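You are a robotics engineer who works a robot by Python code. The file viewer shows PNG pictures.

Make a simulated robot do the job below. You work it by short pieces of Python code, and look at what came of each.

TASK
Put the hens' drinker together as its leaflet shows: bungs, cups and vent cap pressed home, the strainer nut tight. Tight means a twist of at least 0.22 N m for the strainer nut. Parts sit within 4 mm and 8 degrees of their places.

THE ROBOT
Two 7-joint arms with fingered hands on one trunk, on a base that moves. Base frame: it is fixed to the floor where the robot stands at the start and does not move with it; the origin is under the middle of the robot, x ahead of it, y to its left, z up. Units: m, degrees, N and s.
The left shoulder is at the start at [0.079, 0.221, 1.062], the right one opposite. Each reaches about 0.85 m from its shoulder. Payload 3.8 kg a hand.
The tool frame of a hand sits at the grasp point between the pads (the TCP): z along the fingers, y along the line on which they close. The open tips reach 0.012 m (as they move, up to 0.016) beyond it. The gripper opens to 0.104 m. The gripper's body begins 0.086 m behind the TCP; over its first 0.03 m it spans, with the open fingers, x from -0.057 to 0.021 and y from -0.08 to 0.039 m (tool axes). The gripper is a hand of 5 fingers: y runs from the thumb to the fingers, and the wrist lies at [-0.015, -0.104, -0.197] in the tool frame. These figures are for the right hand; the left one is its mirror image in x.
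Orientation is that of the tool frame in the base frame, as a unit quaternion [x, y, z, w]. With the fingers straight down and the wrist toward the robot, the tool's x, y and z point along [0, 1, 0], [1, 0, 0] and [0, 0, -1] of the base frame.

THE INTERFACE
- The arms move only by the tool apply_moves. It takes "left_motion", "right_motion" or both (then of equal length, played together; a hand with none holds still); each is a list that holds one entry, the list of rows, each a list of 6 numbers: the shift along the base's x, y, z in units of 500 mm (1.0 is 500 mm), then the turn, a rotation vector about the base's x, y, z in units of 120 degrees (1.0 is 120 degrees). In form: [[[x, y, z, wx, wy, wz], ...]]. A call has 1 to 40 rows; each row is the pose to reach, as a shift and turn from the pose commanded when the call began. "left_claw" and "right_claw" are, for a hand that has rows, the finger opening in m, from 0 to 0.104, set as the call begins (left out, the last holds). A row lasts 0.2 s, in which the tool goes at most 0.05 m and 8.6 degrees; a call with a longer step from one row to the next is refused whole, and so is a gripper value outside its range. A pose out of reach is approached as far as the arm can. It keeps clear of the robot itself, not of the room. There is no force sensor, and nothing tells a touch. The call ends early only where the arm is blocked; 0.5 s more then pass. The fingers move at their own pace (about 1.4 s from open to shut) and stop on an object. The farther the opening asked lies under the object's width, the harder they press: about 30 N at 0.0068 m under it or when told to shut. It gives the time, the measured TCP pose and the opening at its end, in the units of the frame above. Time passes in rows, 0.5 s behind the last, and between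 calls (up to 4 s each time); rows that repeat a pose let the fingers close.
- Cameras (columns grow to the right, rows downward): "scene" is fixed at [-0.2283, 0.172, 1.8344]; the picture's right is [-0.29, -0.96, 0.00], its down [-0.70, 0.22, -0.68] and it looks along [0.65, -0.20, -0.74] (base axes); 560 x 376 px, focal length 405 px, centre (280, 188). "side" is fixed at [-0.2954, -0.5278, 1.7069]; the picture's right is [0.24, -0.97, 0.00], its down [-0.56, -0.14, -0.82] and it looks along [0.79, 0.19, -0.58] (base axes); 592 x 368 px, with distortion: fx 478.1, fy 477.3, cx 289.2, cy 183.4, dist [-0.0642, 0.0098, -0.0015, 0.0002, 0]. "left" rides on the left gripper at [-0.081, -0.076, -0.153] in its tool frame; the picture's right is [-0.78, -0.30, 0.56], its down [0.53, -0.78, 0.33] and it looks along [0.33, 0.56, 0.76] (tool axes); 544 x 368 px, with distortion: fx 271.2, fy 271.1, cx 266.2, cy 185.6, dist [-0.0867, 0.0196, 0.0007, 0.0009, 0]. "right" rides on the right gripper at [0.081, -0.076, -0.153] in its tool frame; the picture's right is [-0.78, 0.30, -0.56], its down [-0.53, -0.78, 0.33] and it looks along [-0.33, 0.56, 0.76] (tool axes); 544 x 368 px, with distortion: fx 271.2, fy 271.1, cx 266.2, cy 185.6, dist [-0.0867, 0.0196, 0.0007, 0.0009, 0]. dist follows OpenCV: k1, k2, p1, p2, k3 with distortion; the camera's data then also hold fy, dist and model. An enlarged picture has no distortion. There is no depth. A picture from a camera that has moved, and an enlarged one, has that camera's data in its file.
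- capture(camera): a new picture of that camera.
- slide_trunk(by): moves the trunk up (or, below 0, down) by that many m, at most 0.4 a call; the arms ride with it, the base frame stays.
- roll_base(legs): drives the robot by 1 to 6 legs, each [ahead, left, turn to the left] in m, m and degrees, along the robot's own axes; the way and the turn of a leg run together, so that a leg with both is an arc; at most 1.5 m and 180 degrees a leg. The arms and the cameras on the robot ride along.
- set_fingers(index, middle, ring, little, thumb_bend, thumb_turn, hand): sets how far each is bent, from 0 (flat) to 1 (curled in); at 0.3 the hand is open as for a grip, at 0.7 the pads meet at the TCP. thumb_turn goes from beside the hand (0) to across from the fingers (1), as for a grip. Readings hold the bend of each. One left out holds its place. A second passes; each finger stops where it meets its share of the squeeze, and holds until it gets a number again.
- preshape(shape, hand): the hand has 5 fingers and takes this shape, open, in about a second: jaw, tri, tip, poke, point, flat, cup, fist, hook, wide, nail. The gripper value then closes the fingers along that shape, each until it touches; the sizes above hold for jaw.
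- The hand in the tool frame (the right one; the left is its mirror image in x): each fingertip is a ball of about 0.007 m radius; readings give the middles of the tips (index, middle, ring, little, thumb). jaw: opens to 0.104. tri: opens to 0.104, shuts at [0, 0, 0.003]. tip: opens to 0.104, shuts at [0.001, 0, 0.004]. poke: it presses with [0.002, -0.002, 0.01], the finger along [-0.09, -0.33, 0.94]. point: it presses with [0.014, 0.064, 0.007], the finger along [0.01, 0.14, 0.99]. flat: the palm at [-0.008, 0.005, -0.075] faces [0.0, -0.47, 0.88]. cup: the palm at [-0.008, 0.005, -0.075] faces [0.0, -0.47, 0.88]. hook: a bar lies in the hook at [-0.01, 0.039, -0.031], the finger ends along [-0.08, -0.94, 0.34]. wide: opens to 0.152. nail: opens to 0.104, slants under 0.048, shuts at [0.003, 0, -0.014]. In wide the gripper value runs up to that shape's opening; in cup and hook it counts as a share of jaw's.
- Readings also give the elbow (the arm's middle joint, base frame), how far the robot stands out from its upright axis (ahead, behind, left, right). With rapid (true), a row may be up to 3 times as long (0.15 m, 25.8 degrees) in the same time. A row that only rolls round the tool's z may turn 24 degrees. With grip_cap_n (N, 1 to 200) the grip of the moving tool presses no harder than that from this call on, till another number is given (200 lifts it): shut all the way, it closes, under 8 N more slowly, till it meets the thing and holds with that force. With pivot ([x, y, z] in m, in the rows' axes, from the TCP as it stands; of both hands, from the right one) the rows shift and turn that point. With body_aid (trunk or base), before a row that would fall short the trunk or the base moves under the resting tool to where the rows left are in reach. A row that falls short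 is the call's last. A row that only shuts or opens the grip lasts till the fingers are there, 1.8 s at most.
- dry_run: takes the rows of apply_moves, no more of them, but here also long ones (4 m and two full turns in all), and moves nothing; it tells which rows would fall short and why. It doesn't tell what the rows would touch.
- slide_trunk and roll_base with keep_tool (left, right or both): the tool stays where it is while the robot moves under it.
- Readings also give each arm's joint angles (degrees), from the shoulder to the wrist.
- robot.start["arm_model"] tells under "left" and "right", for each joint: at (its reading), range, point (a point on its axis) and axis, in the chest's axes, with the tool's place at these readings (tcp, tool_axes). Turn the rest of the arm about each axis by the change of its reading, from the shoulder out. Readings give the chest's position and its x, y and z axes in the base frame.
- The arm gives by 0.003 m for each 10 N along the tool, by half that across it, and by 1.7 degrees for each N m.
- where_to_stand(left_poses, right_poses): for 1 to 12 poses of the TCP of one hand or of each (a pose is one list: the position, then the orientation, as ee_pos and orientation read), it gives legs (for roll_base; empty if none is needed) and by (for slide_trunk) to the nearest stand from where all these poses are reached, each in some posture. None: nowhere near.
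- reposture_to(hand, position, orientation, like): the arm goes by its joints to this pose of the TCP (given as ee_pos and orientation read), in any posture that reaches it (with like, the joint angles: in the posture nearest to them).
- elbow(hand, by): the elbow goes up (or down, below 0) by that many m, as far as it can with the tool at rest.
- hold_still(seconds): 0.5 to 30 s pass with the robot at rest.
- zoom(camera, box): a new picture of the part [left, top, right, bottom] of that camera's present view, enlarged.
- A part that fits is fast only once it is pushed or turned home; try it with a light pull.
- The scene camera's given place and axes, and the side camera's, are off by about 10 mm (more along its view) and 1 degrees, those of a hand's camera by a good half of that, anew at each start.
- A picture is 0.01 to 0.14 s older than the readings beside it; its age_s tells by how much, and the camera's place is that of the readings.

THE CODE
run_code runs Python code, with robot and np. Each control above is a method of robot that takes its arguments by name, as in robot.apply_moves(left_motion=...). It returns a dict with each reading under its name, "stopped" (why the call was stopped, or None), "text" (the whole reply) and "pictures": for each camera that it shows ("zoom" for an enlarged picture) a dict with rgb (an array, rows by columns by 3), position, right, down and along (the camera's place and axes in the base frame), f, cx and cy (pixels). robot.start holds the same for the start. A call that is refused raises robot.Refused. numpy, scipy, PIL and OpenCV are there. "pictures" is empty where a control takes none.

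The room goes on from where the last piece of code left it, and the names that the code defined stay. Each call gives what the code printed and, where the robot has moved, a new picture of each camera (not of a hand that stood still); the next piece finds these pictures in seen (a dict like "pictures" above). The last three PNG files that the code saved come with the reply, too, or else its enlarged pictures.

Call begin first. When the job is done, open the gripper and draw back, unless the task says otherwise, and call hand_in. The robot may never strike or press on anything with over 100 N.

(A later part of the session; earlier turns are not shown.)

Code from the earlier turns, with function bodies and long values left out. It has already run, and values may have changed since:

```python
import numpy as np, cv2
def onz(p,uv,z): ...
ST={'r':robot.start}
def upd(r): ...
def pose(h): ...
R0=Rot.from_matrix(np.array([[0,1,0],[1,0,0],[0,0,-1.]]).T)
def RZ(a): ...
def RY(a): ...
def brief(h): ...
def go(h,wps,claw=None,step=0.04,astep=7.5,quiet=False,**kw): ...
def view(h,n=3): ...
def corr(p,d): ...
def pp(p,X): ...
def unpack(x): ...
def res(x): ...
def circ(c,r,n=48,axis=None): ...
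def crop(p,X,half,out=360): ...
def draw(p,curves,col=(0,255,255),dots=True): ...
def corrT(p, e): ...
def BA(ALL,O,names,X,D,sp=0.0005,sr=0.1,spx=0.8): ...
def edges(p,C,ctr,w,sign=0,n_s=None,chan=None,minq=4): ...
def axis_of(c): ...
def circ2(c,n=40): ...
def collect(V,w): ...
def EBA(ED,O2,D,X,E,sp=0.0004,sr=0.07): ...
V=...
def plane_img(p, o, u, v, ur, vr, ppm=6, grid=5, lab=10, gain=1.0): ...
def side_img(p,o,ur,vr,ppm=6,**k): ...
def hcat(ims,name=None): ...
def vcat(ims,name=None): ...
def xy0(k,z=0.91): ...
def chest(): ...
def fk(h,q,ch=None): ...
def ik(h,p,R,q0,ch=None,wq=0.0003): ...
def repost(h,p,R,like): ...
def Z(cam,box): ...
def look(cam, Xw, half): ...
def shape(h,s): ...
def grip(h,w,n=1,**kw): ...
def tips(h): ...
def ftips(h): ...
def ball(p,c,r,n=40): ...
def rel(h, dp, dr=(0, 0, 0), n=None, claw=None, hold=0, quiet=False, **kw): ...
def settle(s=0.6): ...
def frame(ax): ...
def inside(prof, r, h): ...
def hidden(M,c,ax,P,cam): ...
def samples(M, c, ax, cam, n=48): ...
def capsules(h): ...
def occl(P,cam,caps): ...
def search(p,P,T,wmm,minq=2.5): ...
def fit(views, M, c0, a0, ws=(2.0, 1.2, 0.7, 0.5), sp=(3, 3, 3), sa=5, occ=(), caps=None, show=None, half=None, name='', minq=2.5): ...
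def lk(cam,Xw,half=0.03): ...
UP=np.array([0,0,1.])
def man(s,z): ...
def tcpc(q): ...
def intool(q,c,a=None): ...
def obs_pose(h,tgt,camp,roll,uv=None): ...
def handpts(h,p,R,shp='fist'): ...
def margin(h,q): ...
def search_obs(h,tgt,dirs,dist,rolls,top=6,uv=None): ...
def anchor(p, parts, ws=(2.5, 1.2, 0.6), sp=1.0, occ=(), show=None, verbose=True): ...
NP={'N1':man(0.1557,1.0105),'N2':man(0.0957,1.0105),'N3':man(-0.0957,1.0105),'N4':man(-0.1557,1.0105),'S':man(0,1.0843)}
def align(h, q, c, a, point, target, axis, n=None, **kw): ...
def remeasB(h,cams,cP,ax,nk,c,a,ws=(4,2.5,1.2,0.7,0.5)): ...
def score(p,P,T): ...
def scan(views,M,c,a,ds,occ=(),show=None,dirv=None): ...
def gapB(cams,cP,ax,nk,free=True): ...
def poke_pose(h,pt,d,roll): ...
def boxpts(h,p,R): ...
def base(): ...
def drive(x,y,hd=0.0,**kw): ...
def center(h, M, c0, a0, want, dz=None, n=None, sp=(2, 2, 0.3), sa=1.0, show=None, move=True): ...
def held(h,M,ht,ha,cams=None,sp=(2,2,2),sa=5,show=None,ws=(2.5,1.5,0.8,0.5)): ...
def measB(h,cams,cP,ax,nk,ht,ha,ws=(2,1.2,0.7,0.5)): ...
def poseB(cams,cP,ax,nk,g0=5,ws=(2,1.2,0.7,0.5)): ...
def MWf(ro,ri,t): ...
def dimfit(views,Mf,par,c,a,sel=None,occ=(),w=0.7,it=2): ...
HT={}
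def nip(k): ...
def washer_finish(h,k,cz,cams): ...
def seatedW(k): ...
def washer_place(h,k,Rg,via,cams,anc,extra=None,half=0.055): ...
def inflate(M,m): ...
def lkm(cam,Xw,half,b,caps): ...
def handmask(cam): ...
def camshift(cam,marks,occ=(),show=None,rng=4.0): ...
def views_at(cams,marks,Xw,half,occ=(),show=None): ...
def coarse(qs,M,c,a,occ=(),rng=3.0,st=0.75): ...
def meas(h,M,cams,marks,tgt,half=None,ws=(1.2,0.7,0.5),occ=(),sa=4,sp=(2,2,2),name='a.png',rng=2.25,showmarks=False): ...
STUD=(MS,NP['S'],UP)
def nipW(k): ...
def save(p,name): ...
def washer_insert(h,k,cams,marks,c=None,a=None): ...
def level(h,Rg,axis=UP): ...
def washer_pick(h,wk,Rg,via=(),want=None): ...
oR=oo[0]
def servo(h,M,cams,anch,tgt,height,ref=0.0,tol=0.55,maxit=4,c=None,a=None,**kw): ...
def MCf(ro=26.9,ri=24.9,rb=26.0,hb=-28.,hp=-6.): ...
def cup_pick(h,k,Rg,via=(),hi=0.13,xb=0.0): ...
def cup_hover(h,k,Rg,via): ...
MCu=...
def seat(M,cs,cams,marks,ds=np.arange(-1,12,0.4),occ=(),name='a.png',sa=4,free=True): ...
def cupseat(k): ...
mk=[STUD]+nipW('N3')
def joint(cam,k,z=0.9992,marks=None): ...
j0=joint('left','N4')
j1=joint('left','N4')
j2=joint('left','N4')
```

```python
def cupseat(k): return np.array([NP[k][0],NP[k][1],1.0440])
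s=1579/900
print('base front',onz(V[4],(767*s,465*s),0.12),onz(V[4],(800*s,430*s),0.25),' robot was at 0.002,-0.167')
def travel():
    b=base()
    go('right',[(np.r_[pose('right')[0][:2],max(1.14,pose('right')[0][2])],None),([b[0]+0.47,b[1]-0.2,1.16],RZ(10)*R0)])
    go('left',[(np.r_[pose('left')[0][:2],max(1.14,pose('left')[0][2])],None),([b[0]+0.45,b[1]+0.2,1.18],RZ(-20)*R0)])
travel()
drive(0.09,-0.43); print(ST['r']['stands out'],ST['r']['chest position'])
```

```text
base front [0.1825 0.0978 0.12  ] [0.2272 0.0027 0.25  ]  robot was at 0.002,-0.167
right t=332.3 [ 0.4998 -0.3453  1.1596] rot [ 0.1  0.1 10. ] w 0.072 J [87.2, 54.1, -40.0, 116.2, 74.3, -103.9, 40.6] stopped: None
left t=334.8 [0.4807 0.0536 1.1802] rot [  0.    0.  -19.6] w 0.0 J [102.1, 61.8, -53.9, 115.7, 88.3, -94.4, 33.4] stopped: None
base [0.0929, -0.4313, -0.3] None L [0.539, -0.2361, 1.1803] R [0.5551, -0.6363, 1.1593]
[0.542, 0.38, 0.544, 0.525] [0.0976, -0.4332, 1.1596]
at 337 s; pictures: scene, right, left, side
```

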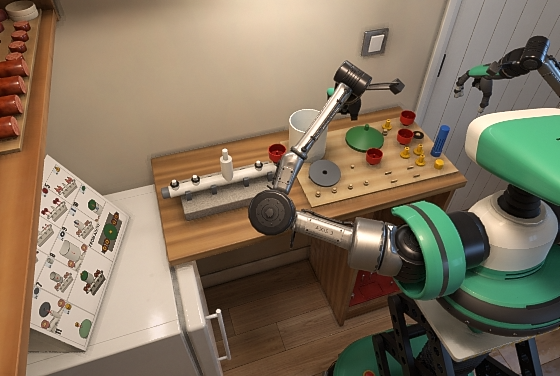

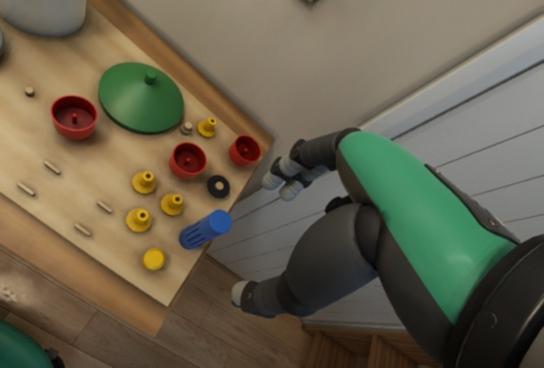

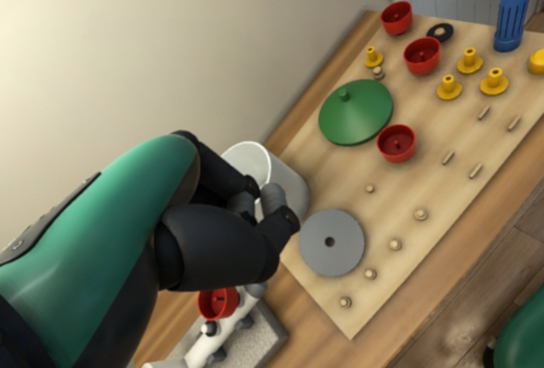

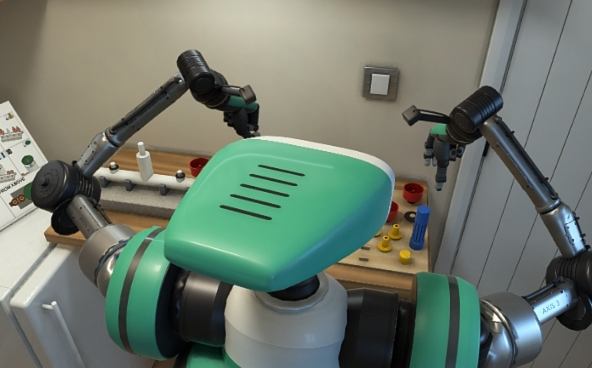

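```python
cup_pick('right','C4',RZ(5)*R0,via=[([0.72,-0.62,1.14],RZ(5)*R0)])
print(ST['r']['right_elbow'])
```

```text
right t=340.5 [ 0.7879 -0.6182  0.983 ] rot [ 0.1 -0.1  5.1] w 0.072 J [81.6, 29.0, -55.8, 67.1, 50.7, -73.6, 24.5] stopped: None
 c [0.78696, -0.61751, 0.9537] ax [-0.002, 0.004, 1.0] n [136] med 0.08 sd [0.1  0.1  0.21 0.26 0.25]
  in tool [-0.6257  0.1104 30.4723] need [ -0.7933  -0.6625 -39.4737]
right t=341.4 [ 0.7873 -0.6216  0.9706] rot [0.1 0.1 5.1] w 0.072 J [80.1, 29.5, -55.9, 67.5, 50.3, -72.4, 24.7] stopped: None
 c [0.78729, -0.61887, 0.95352] ax [-0.001, 0.006, 1.0] n [136] med 0.07 sd [0.1  0.1  0.2  0.25 0.24]
  in tool [ 0.795   1.7291 17.3119] need [  0.6407   0.8209 -26.3134]
right t=342.5 [ 0.789  -0.6205  0.9444] rot [0.1 0.1 5.1] w 0.072 J [78.6, 29.7, -58.0, 66.9, 50.2, -69.2, 25.5] stopped: None
 c [0.78791, -0.61839, 0.95342] ax [0.0, 0.008, 1.0] n [113] med 0.09 sd [0.12 0.11 0.22 0.25 0.29]
  in tool [ 0.6124 -0.3073 -8.8543] need [-1.357   0.4935 -0.1426]
right t=343.1 [ 0.787  -0.6182  0.9438] rot [0.1 0.1 5.1] w 0.072 J [78.5, 29.8, -58.0, 67.4, 50.1, -69.3, 25.7] stopped: None
tri 0.0483 [0.54, 0.53, 0.95, 0.96, 0.48, 1.0] [[0.0093, 0.0281, 0.0048], [-0.0085, 0.0291, 0.0039], [-0.0249, -0.0076, -0.0554], [-0.0362, -0.0076, -0.0621], [0.0011, -0.037, 0.0027]]
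right t=346.2 [ 0.7877 -0.6191  0.969 ] rot [0.1 0.1 5.1] w 0.045 J [80.6, 29.5, -57.0, 67.1, 50.8, -71.8, 25.0] stopped: None
tri 0.045 [0.54, 0.54, 1.0, 1.0, 0.52, 1.0] [[0.0094, 0.0262, 0.0037], [-0.0084, 0.0283, 0.0042], [-0.0251, -0.0032, -0.0658], [-0.0374, -0.0054, -0.0703], [-0.0008, -0.0346, 0.0027]]
 c [0.78803, -0.62057, 0.97753] ax [0.055, -0.024, 0.998] n [82] med 0.07 sd [0.22 0.17 0.39 0.35 0.35]
  in tool mm [-1.27  0.16 -8.44] [-0.029   0.0514 -0.9983]
[0.394, -0.7791, 1.0934]
at 346 s; pictures: scene, right, side, c.png
```

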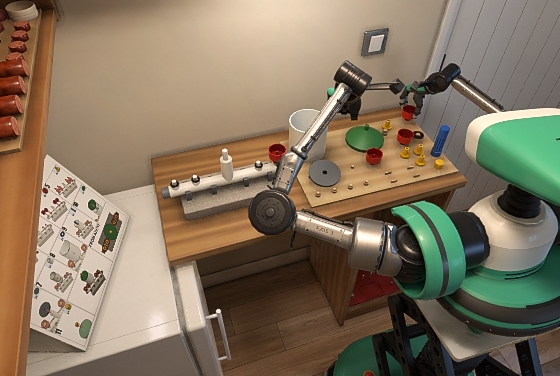

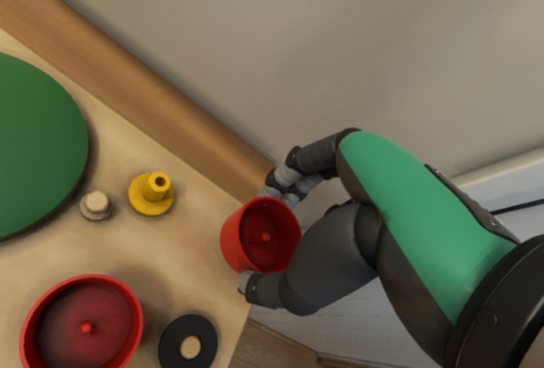

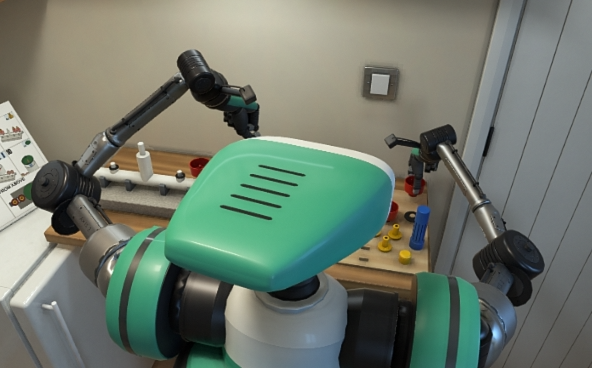

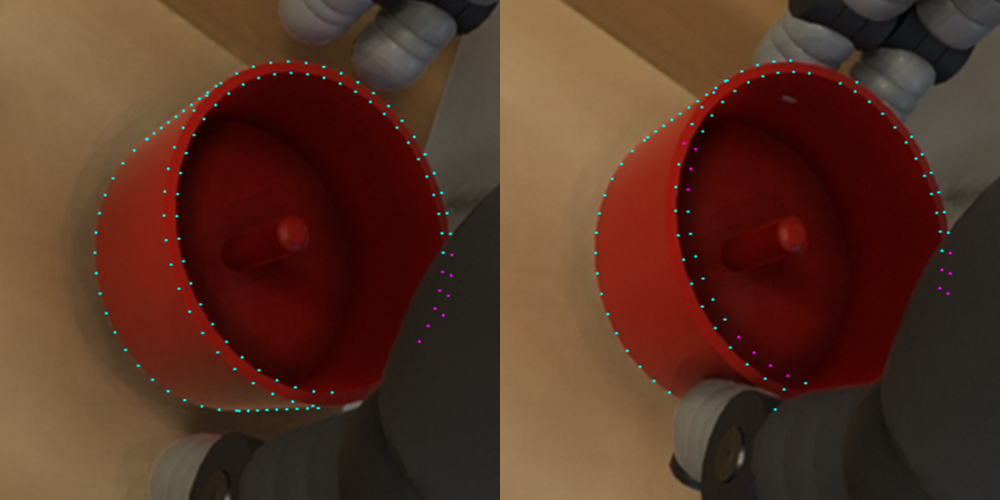

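```python
def held(h,M,ht,ha,cams=None,sp=(2,2,2),sa=4,show=None,ws=(0.9,0.6,0.45),rng=2.25):
    p,R=pose(h); qs=[lk(c_,p+R.apply(ht)+R.apply(ha)*M.get('mid',0)/1000,M['half']*1.2) for c_ in (cams or [h])]; pc,Rt=tcpc(qs[0])
    for q in qs: q['caps']=q['caps']+handmask(h)
    c=coarse(qs,M,pc+Rt.apply(ht),Rt.apply(ha),(),rng)
    c,a=fit(qs,M,c,Rt.apply(ha),sp=sp,sa=sa,show=show,ws=ws,minq=1.5); ht,ha=intool(qs[0],c,a); print('  in tool mm',np.round(ht*1000,2),ha); return ht,ha
HT['right']=held('right',MCu,[0,0.001,-0.0085],[0.01,0,-1])
go('right',[([0.775,-0.62,1.13],None,0.025),([0.58,-0.60,1.16],RZ(10)*R0)])
drive(0.03,-0.14)
oo=search_obs('left',NP['N3']+[0,0,0.005],[(32,12)],0.36,[60]); oL=oo[0]
go('left',[(oL[4]+[-0.02,0.0,0.08],oL[5]),(oL[4],oL[5],0.03)])
cup_hover('right','N3',RZ(15)*R0,[([0.58,-0.10,1.13],RZ(15)*R0)])
def cupm(k): return (MCu,cupseat(k),UP)
marks=[STUD,cupm('N4')]+nipW('N3')
cams=('right','left','side','scene')
qa,c,a=meas('right',MCu,cams,marks,NP['N3'],rng=3,showmarks=True)
```

```text
c [0.78732, -0.62024, 0.97685] ax [-0.004, 0.003, 1.0] n [92] med 0.08 sd [0.23 0.15 0.41 0.34 0.29]
  in tool mm [-0.88 -0.52 -7.76] [ 0.0031 -0.0049 -1.    ]
right t=349.1 [ 0.5804 -0.5997  1.16  ] rot [-0.2 -0.5  9.6] w 0.045 J [91.2, 46.6, -45.5, 111.5, 69.8, -103.6, 42.6] stopped: None
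base [0.0266, -0.1461, -0.1] None L [0.4747, 0.0561, 1.1792] R [0.5157, -0.3068, 1.1603]
0 m15 az32 el12 roll60 [0.516  0.151  1.0613] [ 54. 109. -56. 129.  26.  10.  41.] zmin 1.026 near 0.191 elbow [0.03 0.36 1.21] turn 55
left t=354.6 [0.5177 0.1491 1.0612] rot [ 10.2 -48.  -45.5] w 0.0 J [98.2, 104.6, -93.0, 128.4, 136.4, -12.6, -75.5] stopped: None
right t=357.7 [ 0.6409 -0.0163  1.0547] rot [ 0.   0.2 15. ] w 0.0453 J [102.4, -2.7, -77.5, 57.8, 61.2, -76.7, 45.8] stopped: None
 c [0.64074, -0.01752, 1.06451] ax [0.002, -0.011, 1.0] n [93, 140, 115, 93] med 0.22 sd [0.1  0.07 0.07 0.16 0.17]
 in tool [-0.11 -1.37 -9.72] part-target mm [ 0.72  0.07 54.01] tilt [ 0.1 -0.6]
at 358 s; pictures: scene, right, left, side, a.png
```

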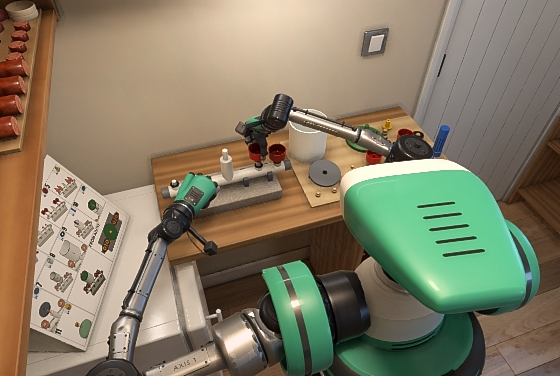

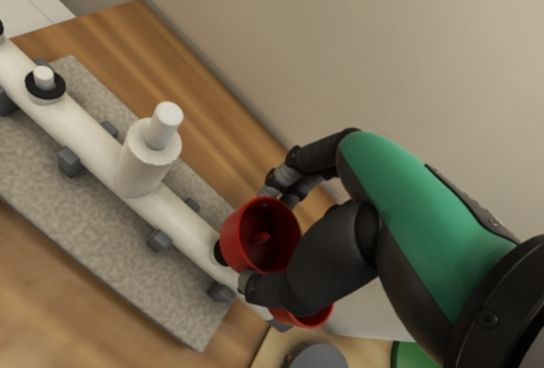

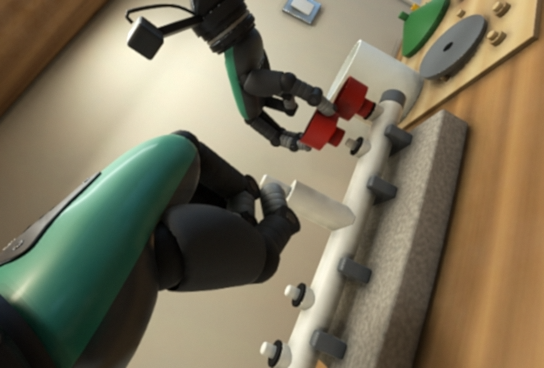

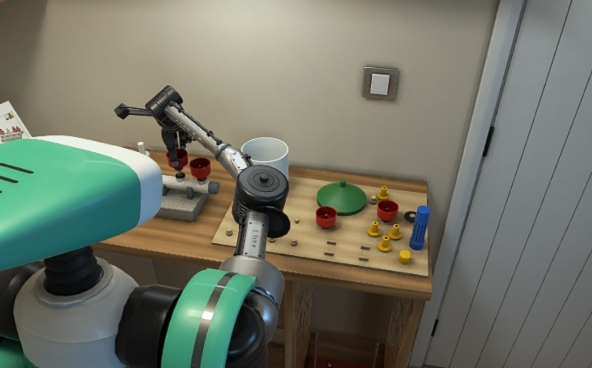

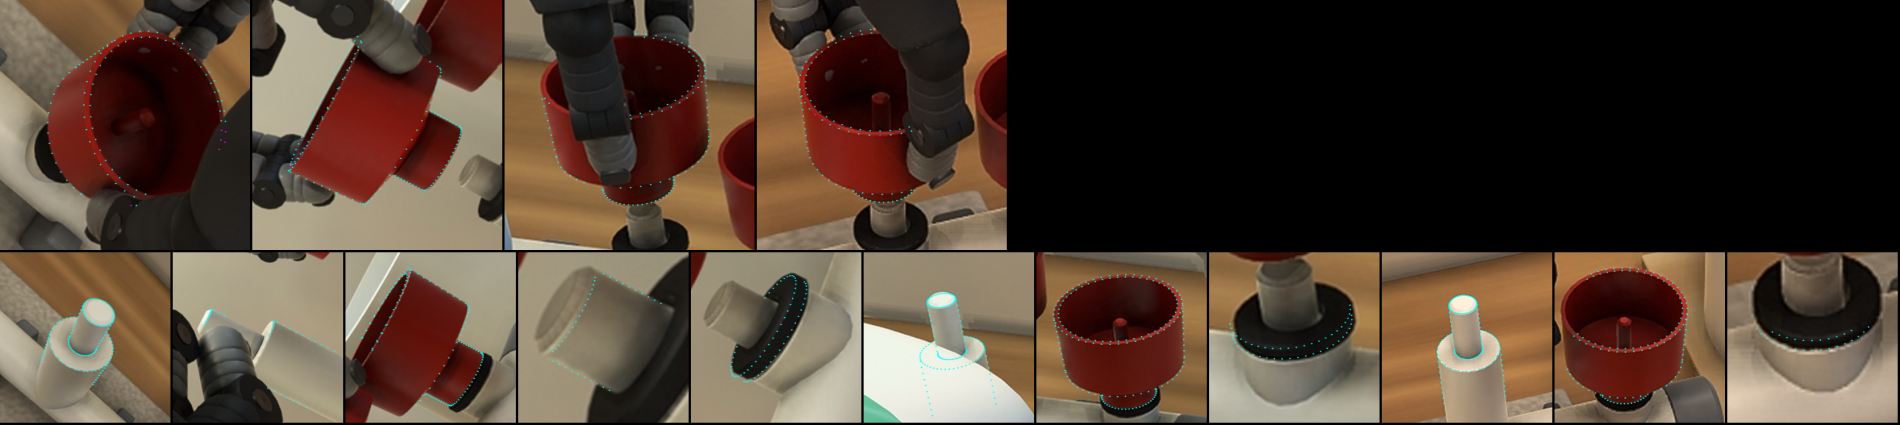

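```python
def cup_insert(h,k,cams,marks,mk,c,a):
    c,a,e=servo(h,MCu,cams,marks,NP[k],2.5,ref=-44,maxit=4,tol=0.55,c=c,a=a)
    if np.linalg.norm(e[:2])>0.8: return False
    rel(h,[-e[0]/2000,-e[1]/2000,-0.007-e[2]/1000-0.0025],n=5)
    qa,c,a=meas(h,MCu,cams,marks,NP[k]); g=(c[2]-1.044)*1000; print('above seat',g)
    if g>6.5 or np.linalg.norm(c[:2]-NP[k][:2])>0.0015: return False
    rel(h,[0,0,-0.005],n=5,claw=0.0,grip_cap_n=22)
    rel(h,[0,0,-(g+3)/1000],n=5,hold=1)
    c,a=seat(MCu,cupseat(k),cams[1:],mk)
    if c[2]-1.044>0.0006: return False
    rel(h,[0,0,0.008],n=4,claw=0.0,grip_cap_n=5); z0=pose(h)[0][2]
    rel(h,[0,0,0.006],n=4)
    c,a=seat(MCu,cupseat(k),cams[1:],mk)
    if c[2]-1.044>0.0006: return False
    rel(h,[0,0,-0.004],n=2)
    grip(h,0.07); rel(h,[0,0,0.055],n=4)
    c,a=seat(MCu,cupseat(k),cams,mk); return True
print(cup_insert('right','N3',cams,marks,[STUD,cupm('N4')],c,a))
```

```text
c [0.63993, -0.0174, 1.0569] ax [0.004, -0.011, 1.0] n [95, 141, 112, 89] med 0.27 sd [0.09 0.06 0.08 0.17 0.18]
 in tool [-0.11 -1.51 -9.94] part-target mm [-0.09  0.2  46.4 ] tilt [ 0.2 -0.6]
 c [0.63953, -0.01732, 1.05658] ax [0.008, -0.008, 1.0] n [95, 141, 114, 90] med 0.25 sd [0.08 0.06 0.08 0.18 0.16]
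 in tool [-0.12 -1.42 -9.83] part-target mm [-0.49  0.27 46.08] tilt [ 0.5 -0.5]
 shift left [ 0.73  0.62 -2.08] n [44, 119, 55] med 0.27
 c [0.63948, -0.01858, 1.05714] ax [0.006, -0.013, 1.0] n [95, 144, 107, 91] med 0.25 sd [0.08 0.06 0.08 0.15 0.14]
 in tool [-0.15 -1.35 -9.73] part-target mm [-0.54 -0.99 46.64] tilt [ 0.3 -0.7]
 shift left [ 0.81  0.56 -2.09] n [44, 119, 54] med 0.28
 c [0.6398, -0.01881, 1.057] ax [0.011, -0.014, 1.0] n [95, 142, 108, 94] med 0.23 sd [0.08 0.06 0.08 0.16 0.14]
 in tool [-0.14 -1.37 -9.68] part-target mm [-0.22 -1.21 46.5 ] tilt [ 0.6 -0.8]
  servo error [-0.69 -0.6   0.01]
False
at 360 s; pictures: scene, right, side, a.png
```

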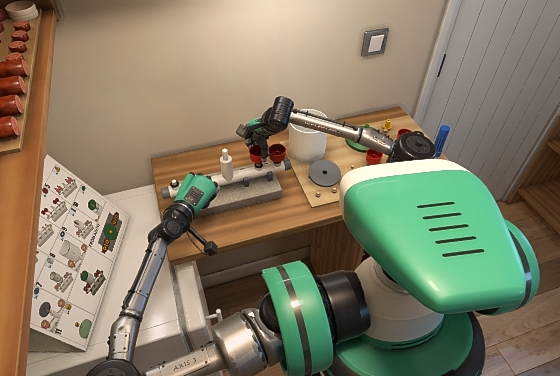

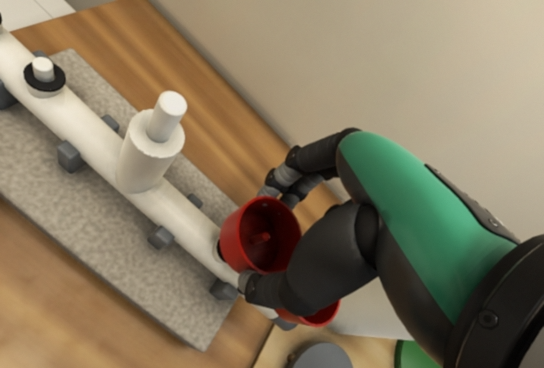

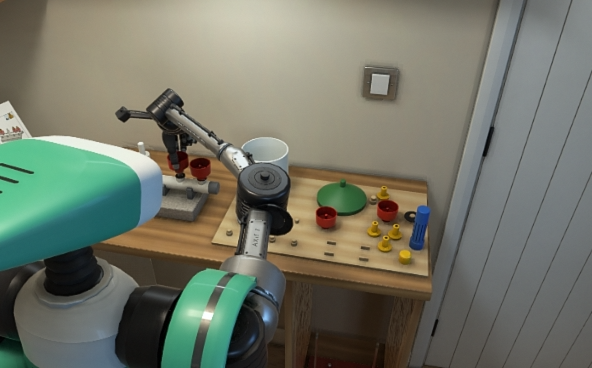

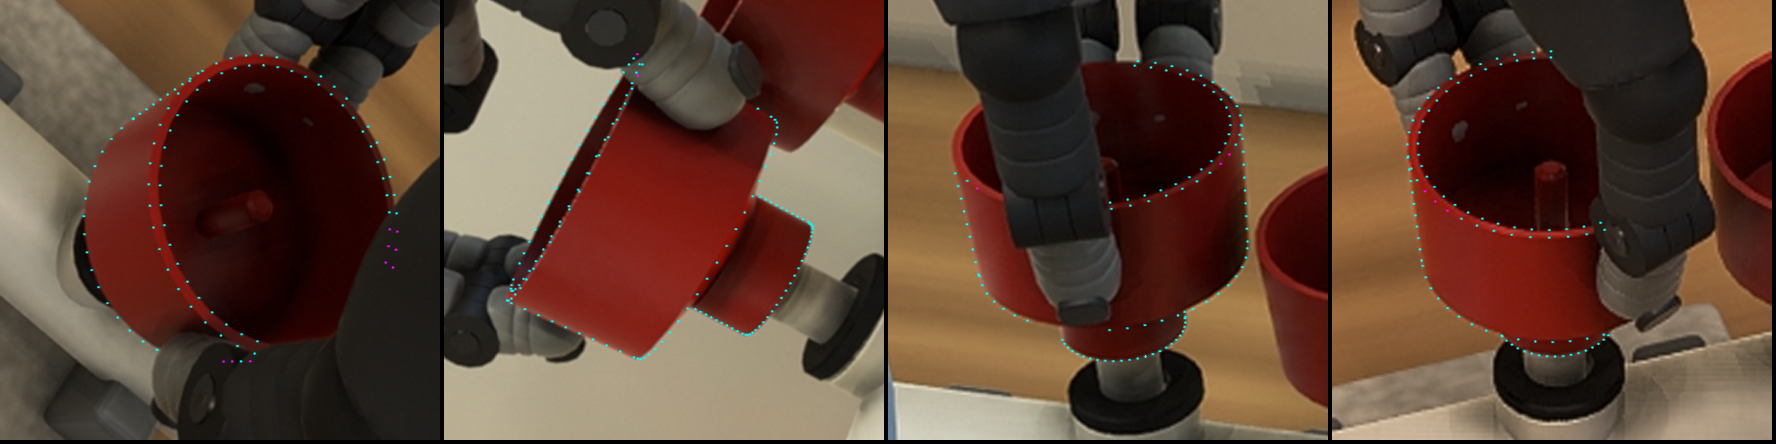

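```python
def hop(h,d,up=0.005):
    d=np.array(d,float); P=[d*0.5+[0,0,up],d+[0,0,up],d+[0,0,up*0.5],d]
    r=upd(robot.apply_moves(**{h+'_motion':[[[float(x) for x in np.r_[p/0.5,0,0,0]] for p in P]]}))
    if r['stopped']: brief(h)
def servo(h,M,cams,anch,tgt,height,ref=0.0,tol=0.55,maxit=4,c=None,a=None,up=0.005,**kw):
    for it in range(maxit+1):
        if c is not None:
            e=(c+a*ref/1000-tgt)*1000-[0,0,height]
            if np.linalg.norm(e[:2])<tol and abs(e[2])<1.2: break
            if it==maxit: break
            if e[2]>3: rel(h,-e/1000,n=max(2,int(np.linalg.norm(e)/3)),quiet=True)
            else: hop(h,-0.85*e/1000,up)
        qa,c,a=meas(h,M,cams,anch,tgt,**kw)
    print('  servo error',np.round(e,2)); return c,a,e
print(cup_insert('right','N3',cams,marks,[STUD,cupm('N4')],None,None))
```

```text
shift left [ 0.8   0.57 -2.09] n [44, 119, 54] med 0.29
 c [0.63982, -0.0188, 1.05704] ax [0.009, -0.011, 1.0] n [95, 142, 106, 93] med 0.24 sd [0.08 0.06 0.07 0.16 0.14]
 in tool [-0.14 -1.35 -9.71] part-target mm [-0.2  -1.21 46.54] tilt [ 0.5 -0.7]
 shift left [ 0.98  0.37 -2.1 ] n [46, 130, 59] med 0.28
 c [0.64114, -0.01617, 1.05703] ax [0.005, -0.01, 1.0] n [94, 138, 121, 93] med 0.26 sd [0.09 0.06 0.08 0.15 0.16]
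 in tool [-0.1  -1.47 -9.97] part-target mm [ 1.12  1.42 46.53] tilt [ 0.3 -0.6]
 shift left [ 0.98  0.41 -2.04] n [44, 122, 54] med 0.26
 c [0.63959, -0.01781, 1.05688] ax [-0.004, -0.013, 1.0] n [95, 141, 115, 91] med 0.24 sd [0.08 0.06 0.08 0.16 0.14]
 in tool [ 0.21 -1.43 -9.31] part-target mm [-0.43 -0.22 46.38] tilt [-0.2 -0.8]
  servo error [-0.24  0.36 -0.12]
right t=363.4 [ 0.6405 -0.0184  1.0376] rot [ 0.1  0.2 15. ] w 0.0451 J [105.0, -1.0, -85.2, 59.7, 66.8, -72.4, 48.8] stopped: None
 c [0.64009, -0.01908, 1.04693] ax [0.005, -0.023, 1.0] n [91, 148, 113, 88] med 0.21 sd [0.08 0.06 0.07 0.13 0.14]
 in tool [ 0.07 -1.54 -9.08] part-target mm [ 0.07 -1.49 36.43] tilt [ 0.3 -1.3]
above seat 2.930621400016653
right t=364.9 [ 0.64   -0.0181  1.0353] rot [ 0.   0.2 15. ] w 0.041 J [104.7, -0.9, -85.3, 60.1, 66.5, -72.2, 49.1] stopped: None
right t=366.2 [ 0.6405 -0.0176  1.0338] rot [ 0.2  0.  15. ] w 0.041 J [104.4, -1.1, -85.2, 59.7, 66.2, -71.8, 49.0] stopped: None
 scan best 0.60 mm, score 1.32 (median 0.60)
 c [0.64037, -0.01791, 1.04405] ax [0.011, -0.003, 1.0] n [150, 114, 95] med 0.25 sd [0.13 0.08 0.05 0.16 0.12]
  off seat mm [ 0.35 -0.32  0.05] tilt [ 0.6 -0.2]
right t=367.5 [ 0.6403 -0.0169  1.0356] rot [-0.1  0.2 15. ] w 0.0442 J [104.6, -1.0, -85.0, 59.9, 66.3, -72.4, 48.9] stopped: None
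right t=368.7 [ 0.6402 -0.0169  1.0392] rot [ 0.   0.3 15. ] w 0.0447 J [104.8, -1.1, -84.7, 59.7, 66.4, -72.7, 48.6] stopped: None
 scan best 0.60 mm, score 1.34 (median 0.63)
 c [0.64022, -0.018, 1.04423] ax [0.015, -0.004, 1.0] n [151, 119, 89] med 0.25 sd [0.14 0.08 0.06 0.16 0.17]
  off seat mm [ 0.2  -0.41  0.23] tilt [ 0.9 -0.2]
right t=369.5 [ 0.6401 -0.0169  1.0387] rot [ 0.   0.2 15. ] w 0.0447 J [104.7, -1.0, -84.7, 59.9, 66.2, -72.5, 48.8] stopped: None
right t=372.4 [ 0.6433 -0.0184  1.0921] rot [ 0.   0.3 15. ] w 0.0708 J [113.4, -3.0, -86.9, 54.4, 75.6, -74.0, 45.2] stopped: None
 scan best 0.20 mm, score 1.42 (median 0.62)
 c [0.63986, -0.01772, 1.04407] ax [-0.001, -0.002, 1.0] n [135, 182, 158, 142] med 0.15 sd [0.06 0.04 0.05 0.1  0.12]
  off seat mm [-0.16 -0.12  0.07] tilt [-0.  -0.1]
True
at 372 s; pictures: scene, right, side, a.png
```

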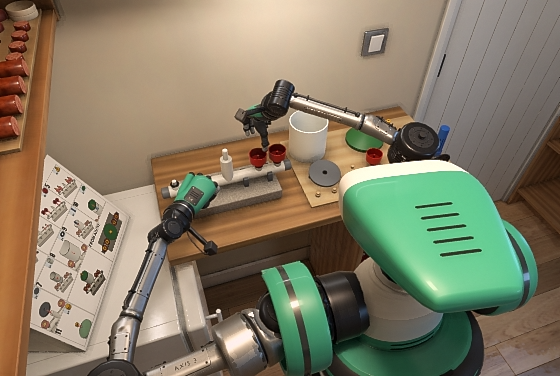

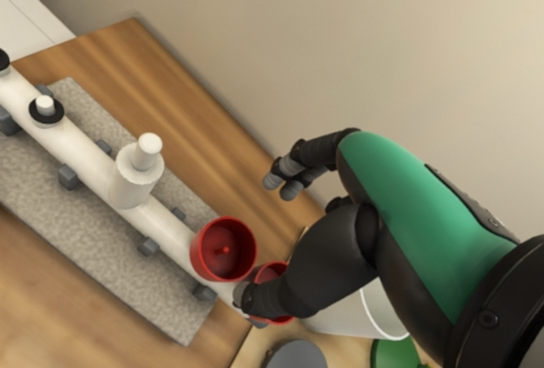

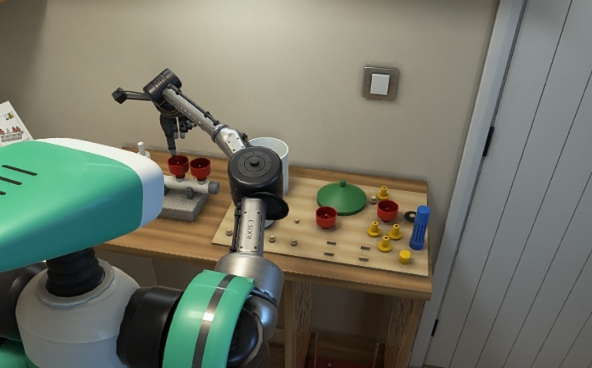

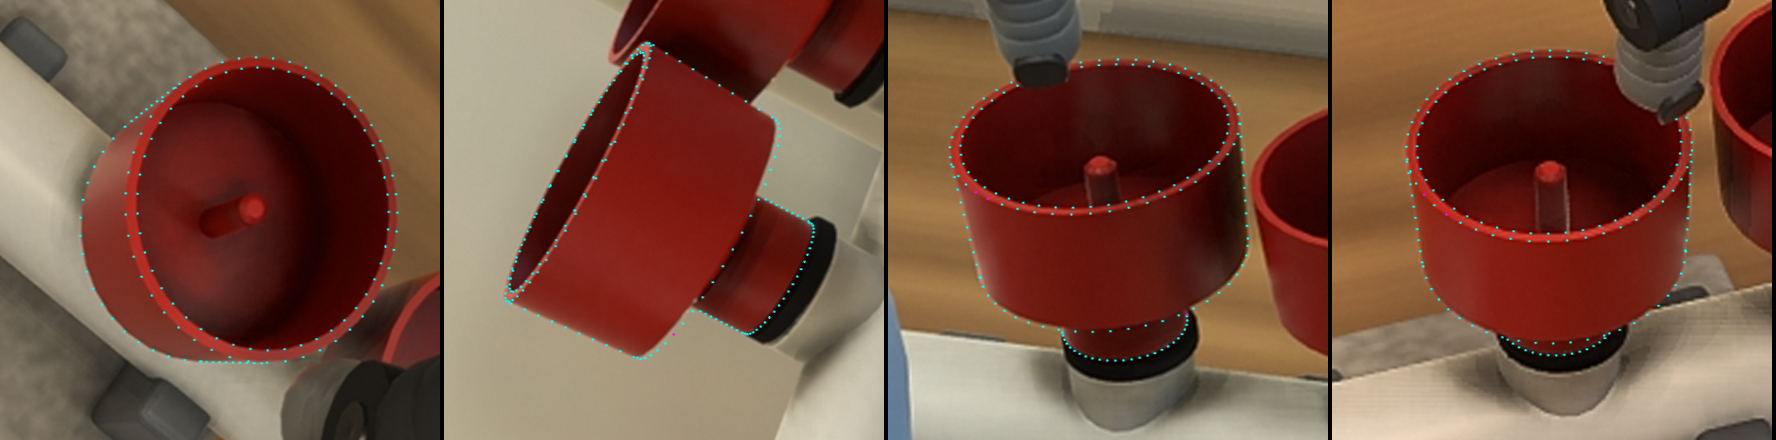

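```python
def travel():
    b=base()
    go('right',[(np.r_[pose('right')[0][:2],max(1.15,pose('right')[0][2])],None),([b[0]+0.44,b[1]-0.3,1.16],RZ(15)*R0)])
    go('left',[(np.r_[pose('left')[0][:2],max(1.15,pose('left')[0][2])],None),([b[0]+0.46,b[1]+0.2,1.18],RZ(-20)*R0)])
travel(); shape('left','tri'); shape('right','fist')
drive(0.06,-0.46)
cup_pick('left','C2',RZ(-15)*R0,xb=0.0008)
```

```text
right t=375.8 [ 0.464  -0.4469  1.1592] rot [ 0.   0.2 15. ] w 0.0708 J [113.7, 81.2, -68.7, 116.1, 95.4, -87.3, 22.3] stopped: None
left t=379.2 [0.4866 0.0563 1.1797] rot [  0.3  -0.2 -20. ] w 0.0 J [101.6, 59.4, -52.3, 112.8, 87.0, -95.9, 31.8] stopped: None
base [0.0586, -0.4592, 0.1] None L [0.5189, -0.2552, 1.1799] R [0.4999, -0.7574, 1.1599]
left t=387.5 [ 0.6324 -0.4099  0.9846] rot [  0.2  -0.2 -15.1] w 0.0707 J [88.8, 33.9, -73.1, 99.4, 56.6, -77.7, 48.2] stopped: None
 c [0.63146, -0.40788, 0.95374] ax [-0.003, 0.005, 1.0] n [135] med 0.09 sd [0.1  0.1  0.2  0.25 0.3 ]
  in tool [ 2.2565 -0.3191 32.0751] need [ -0.8108   1.8589 -41.072 ]
left t=388.3 [ 0.6315 -0.4083  0.9713] rot [  0.2  -0.2 -15.1] w 0.0707 J [87.4, 34.4, -73.6, 99.8, 55.3, -76.5, 48.6] stopped: None
 c [0.6309, -0.40732, 0.95291] ax [0.001, 0.007, 1.0] n [135] med 0.12 sd [0.11 0.1  0.22 0.3  0.33]
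  in tool [ 1.2727  0.2512 17.5677] need [ -0.5612   0.685  -26.5677]
left t=389.6 [ 0.6305 -0.4078  0.9448] rot [  0.2  -0.1 -15.1] w 0.0707 J [84.7, 34.8, -74.8, 100.2, 52.6, -74.3, 49.4] stopped: None
 c [0.63189, -0.40666, 0.95374] ax [-0.011, 0.008, 1.0] n [111] med 0.11 sd [0.15 0.11 0.24 0.33 0.31]
  in tool [ 1.7823  0.9542 -7.9623] need [ 0.2147  0.9646 -1.0332]
tri 0.0473 [0.53, 0.53, 0.96, 0.98, 0.51, 1.0] [[-0.0089, 0.0292, 0.004], [0.0091, 0.0283, 0.0046], [0.0254, -0.0071, -0.0571], [0.0365, -0.0079, -0.064], [0.0005, -0.0329, 0.0028]]
left t=392.4 [ 0.629  -0.4077  0.9694] rot [  0.2  -0.2 -15.1] w 0.0466 J [87.4, 34.8, -74.2, 100.2, 55.3, -76.1, 49.0] stopped: None
tri 0.0466 [0.54, 0.53, 1.0, 1.0, 0.53, 1.0] [[-0.0096, 0.0282, 0.0041], [0.0091, 0.0283, 0.0046], [0.0251, -0.0056, -0.0647], [0.0377, -0.0049, -0.0705], [-0.0004, -0.034, 0.003]]
 c [0.63084, -0.40664, 0.97772] ax [-0.008, 0.008, 1.0] n [92] med 0.09 sd [0.16 0.12 0.33 0.31 0.31]
  in tool mm [ 1.69  0.79 -8.55] [ 0.007  -0.0072 -0.9999]
at 392 s; pictures: scene, right, left, side, c.png
```

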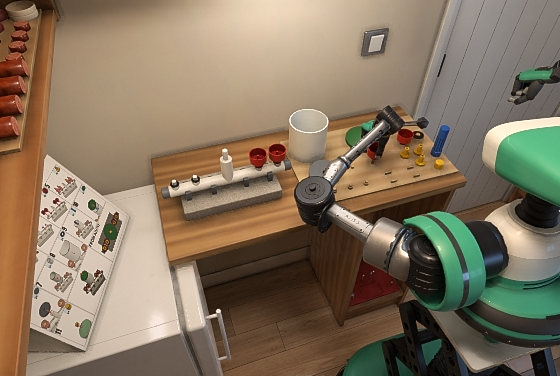

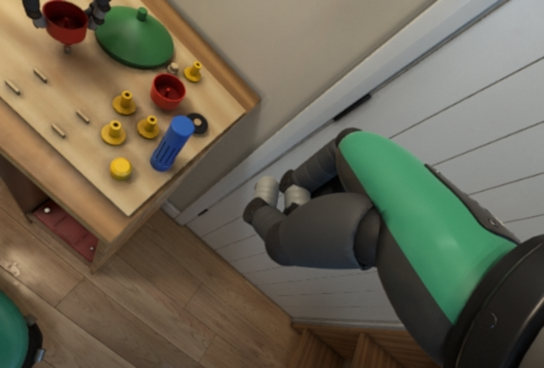

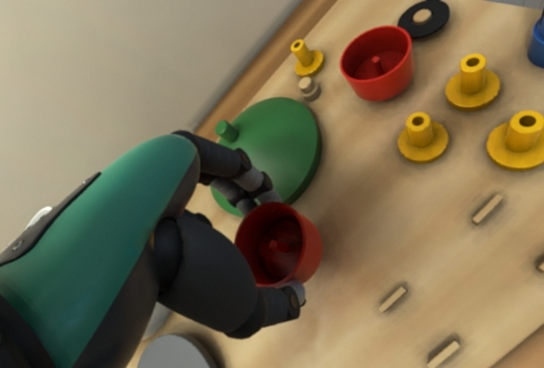

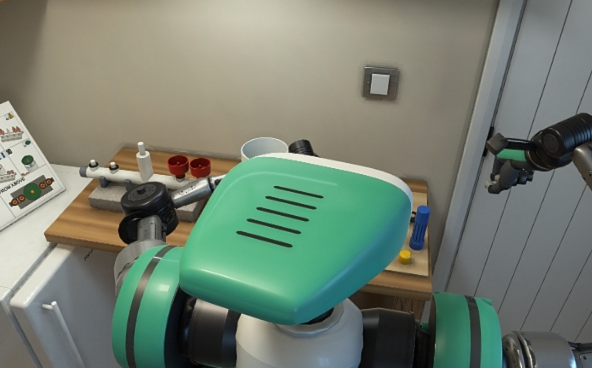

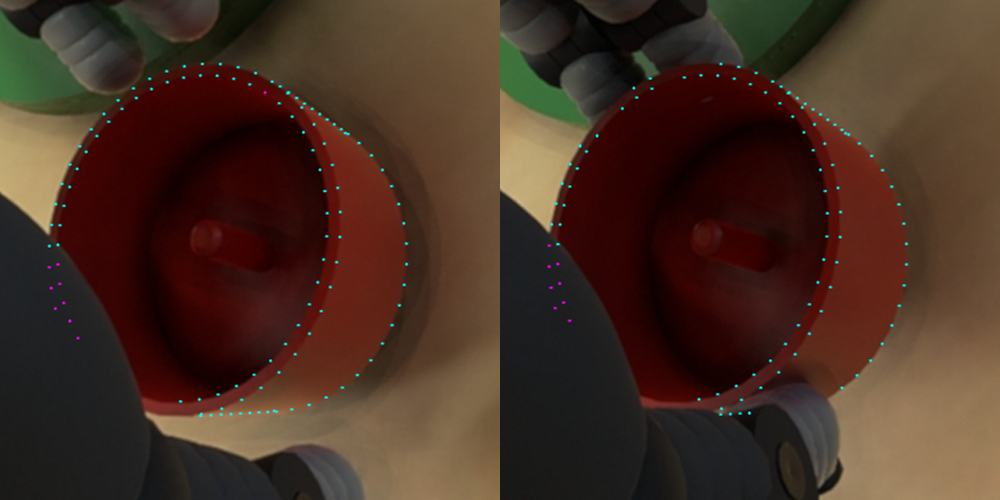

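```python
go('left',[([0.62,-0.405,1.06],None,0.02),([0.53,-0.26,1.16],RZ(-20)*R0)])
drive(0.03,-0.14)
cup_hover('left','N1',RZ(-15)*R0,[([0.55,0.22,1.13],RZ(-15)*R0)])
def right_obs(tgt,az=-27,el=13,dist=0.38):
    global oR
    oR=search_obs('right',tgt,[(az,el)],dist,[-55])[0]
    go('right',[([0.46,-0.25,1.14],RZ(30)*RY(-20)*R0),(oR[4]+[-0.02,-0.04,0.05],oR[5]),(oR[4],oR[5],0.02)])
right_obs(NP['N1']+[0,-0.02,0])
marks=[STUD]+nipW('N2')+nipW('N1'); cams=('left','right','scene')
qa,c,a=meas('left',MCu,cams,marks,NP['N1'],rng=3,showmarks=True)
```

```text
left t=395.0 [ 0.5339 -0.2635  1.1612] rot [ -0.2   0.4 -20. ] w 0.0465 J [100.1, 58.9, -54.4, 112.4, 85.4, -93.0, 31.8] stopped: None
base [0.0245, -0.1406, 0.3] None L [0.5022, 0.0574, 1.1607] R [0.4697, -0.438, 1.1591]
left t=400.8 [0.63   0.2312 1.0533] rot [  0.6   0.2 -15. ] w 0.0465 J [86.1, 62.6, -56.2, 83.2, 79.7, -75.5, 1.6] stopped: None
0 m29 az-27 el13 roll-55 [0.4881 0.051  1.0614] [ 93.   8. -87. 115.   9. -79.  61.] zmin 1.029 near 0.201 elbow [ 0.37 -0.37  1.12] turn 52
right t=404.5 [0.4882 0.0512 1.0604] rot [ -8.4 -44.9  39.6] w 0.0959 J [105.5, 8.4, -95.5, 115.3, 15.3, -76.5, 72.6] stopped: None
 c [0.6313, 0.23123, 1.06305] ax [0.004, 0.0, 1.0] n [96, 136, 77] med 0.17 sd [0.08 0.07 0.07 0.16 0.15]
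 in tool [ 1.23  0.34 -9.52] part-target mm [-0.08 -2.43 52.55] tilt [0.2 0. ]
at 404 s; pictures: scene, right, left, side, a.png
```

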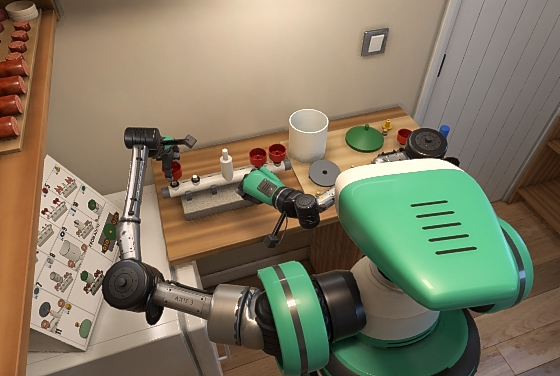

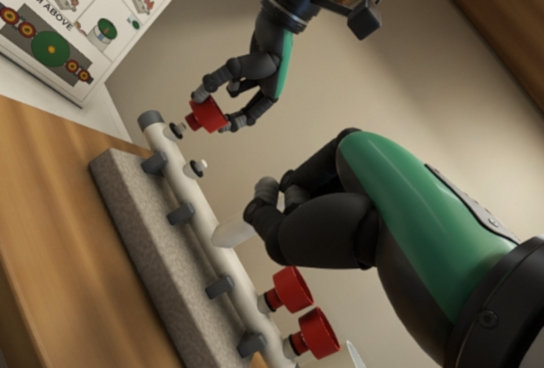

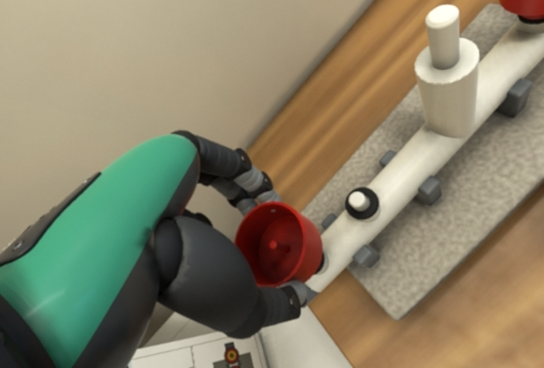

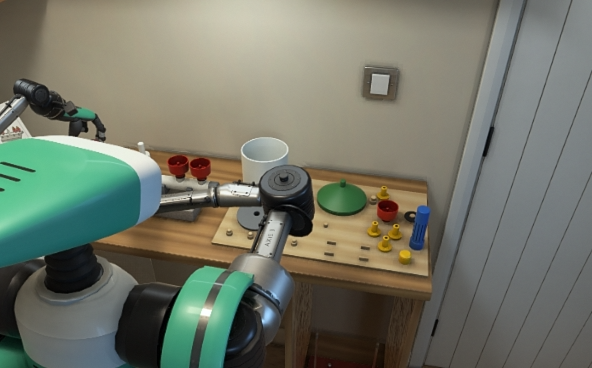

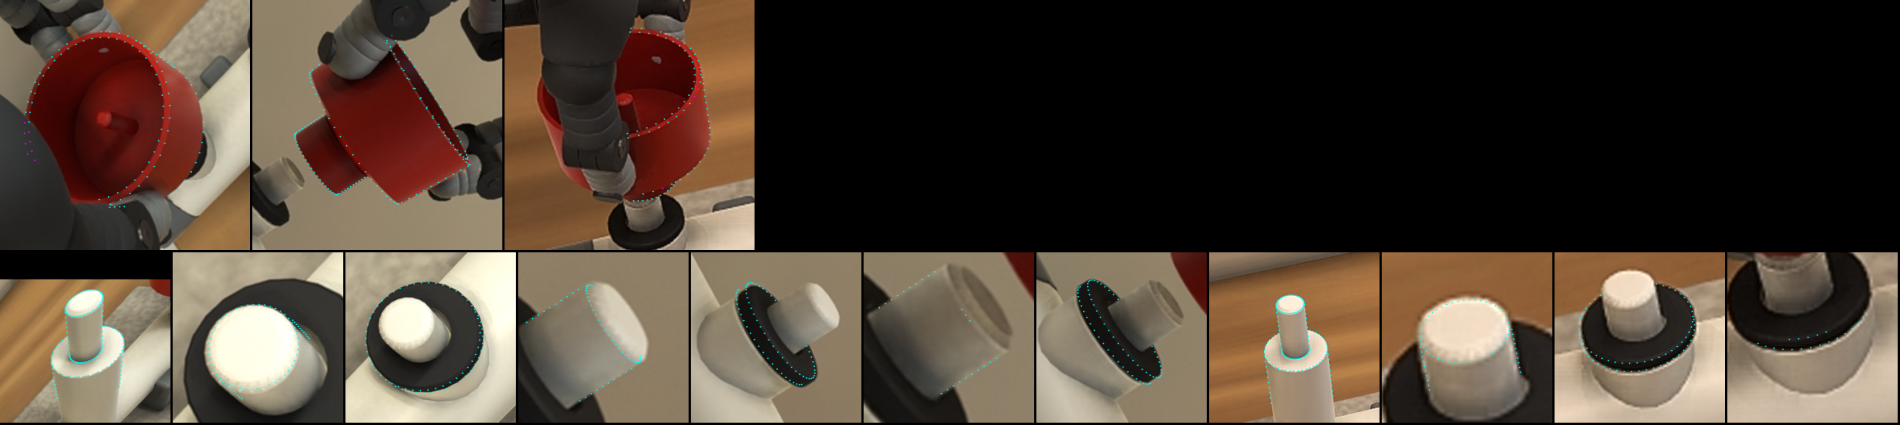

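```python
print(cup_insert('left','N1',cams,marks,[STUD]+nipW('N2'),c,a))
```

```text
c [0.63179, 0.23373, 1.05683] ax [-0.001, 0.0, 1.0] n [96, 130, 76] med 0.17 sd [0.09 0.07 0.1  0.19 0.17]
 in tool [ 1.3   0.51 -9.18] part-target mm [ 0.41  0.07 46.33] tilt [-0.  0.]
  servo error [ 0.44  0.06 -0.17]
left t=406.6 [0.6312 0.234  1.0387] rot [  0.6   0.2 -15. ] w 0.0461 J [85.4, 63.6, -57.9, 83.6, 80.2, -73.1, 1.4] stopped: None
 c [0.63165, 0.2337, 1.04799] ax [0.011, -0.005, 1.0] n [93, 152, 76] med 0.14 sd [0.08 0.06 0.06 0.15 0.14]
 in tool [ 1.13  0.26 -9.68] part-target mm [ 0.28  0.04 37.49] tilt [ 0.6 -0.3]
above seat 3.9907672542196515
left t=407.9 [0.6293 0.2347 1.0347] rot [  0.5   0.2 -15. ] w 0.0414 J [84.8, 63.9, -57.9, 84.0, 80.2, -72.5, 1.5] stopped: None
left t=409.2 [0.6307 0.2325 1.0335] rot [  0.6  -0.2 -15. ] w 0.0414 J [84.4, 64.0, -57.8, 84.1, 80.1, -71.9, 1.5] stopped: None
 scan best 0.60 mm, score 1.29 (median 0.58)
 c [0.63112, 0.23405, 1.0442] ax [0.009, 0.0, 1.0] n [150, 81] med 0.11 sd [0.15 0.08 0.06 0.16 0.14]
  off seat mm [-0.25  0.39  0.2 ] tilt [0.5 0. ]
left t=410.5 [0.6297 0.2334 1.0349] rot [  0.7   0.2 -14.8] w 0.0459 J [84.7, 63.7, -57.7, 83.9, 80.0, -72.7, 1.5] stopped: None
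left t=411.6 [0.6302 0.2332 1.0368] rot [  0.6   0.2 -15. ] w 0.0457 J [85.1, 63.6, -57.5, 83.9, 80.0, -73.3, 1.6] stopped: None
 scan best 0.60 mm, score 1.35 (median 0.59)
 c [0.63115, 0.23403, 1.04424] ax [0.008, 0.001, 1.0] n [150, 82] med 0.13 sd [0.17 0.09 0.06 0.16 0.16]
  off seat mm [-0.23  0.37  0.24] tilt [0.5 0.1]
left t=412.2 [0.6304 0.2331 1.0364] rot [  0.6   0.1 -15. ] w 0.0458 J [84.8, 63.6, -57.4, 83.9, 80.0, -72.9, 1.6] stopped: None
left t=415.0 [0.6312 0.234  1.0912] rot [  0.6   0.2 -15. ] w 0.0718 J [90.9, 60.3, -55.2, 80.0, 79.7, -80.6, 0.6] stopped: None
 scan best 0.20 mm, score 1.37 (median 0.58)
 c [0.63129, 0.23407, 1.04397] ax [0.007, 0.003, 1.0] n [135, 184, 135] med 0.16 sd [0.07 0.05 0.05 0.11 0.12]
  off seat mm [-0.09  0.41 -0.03] tilt [0.4 0.2]
True
at 415 s; pictures: scene, left, side, a.png
```

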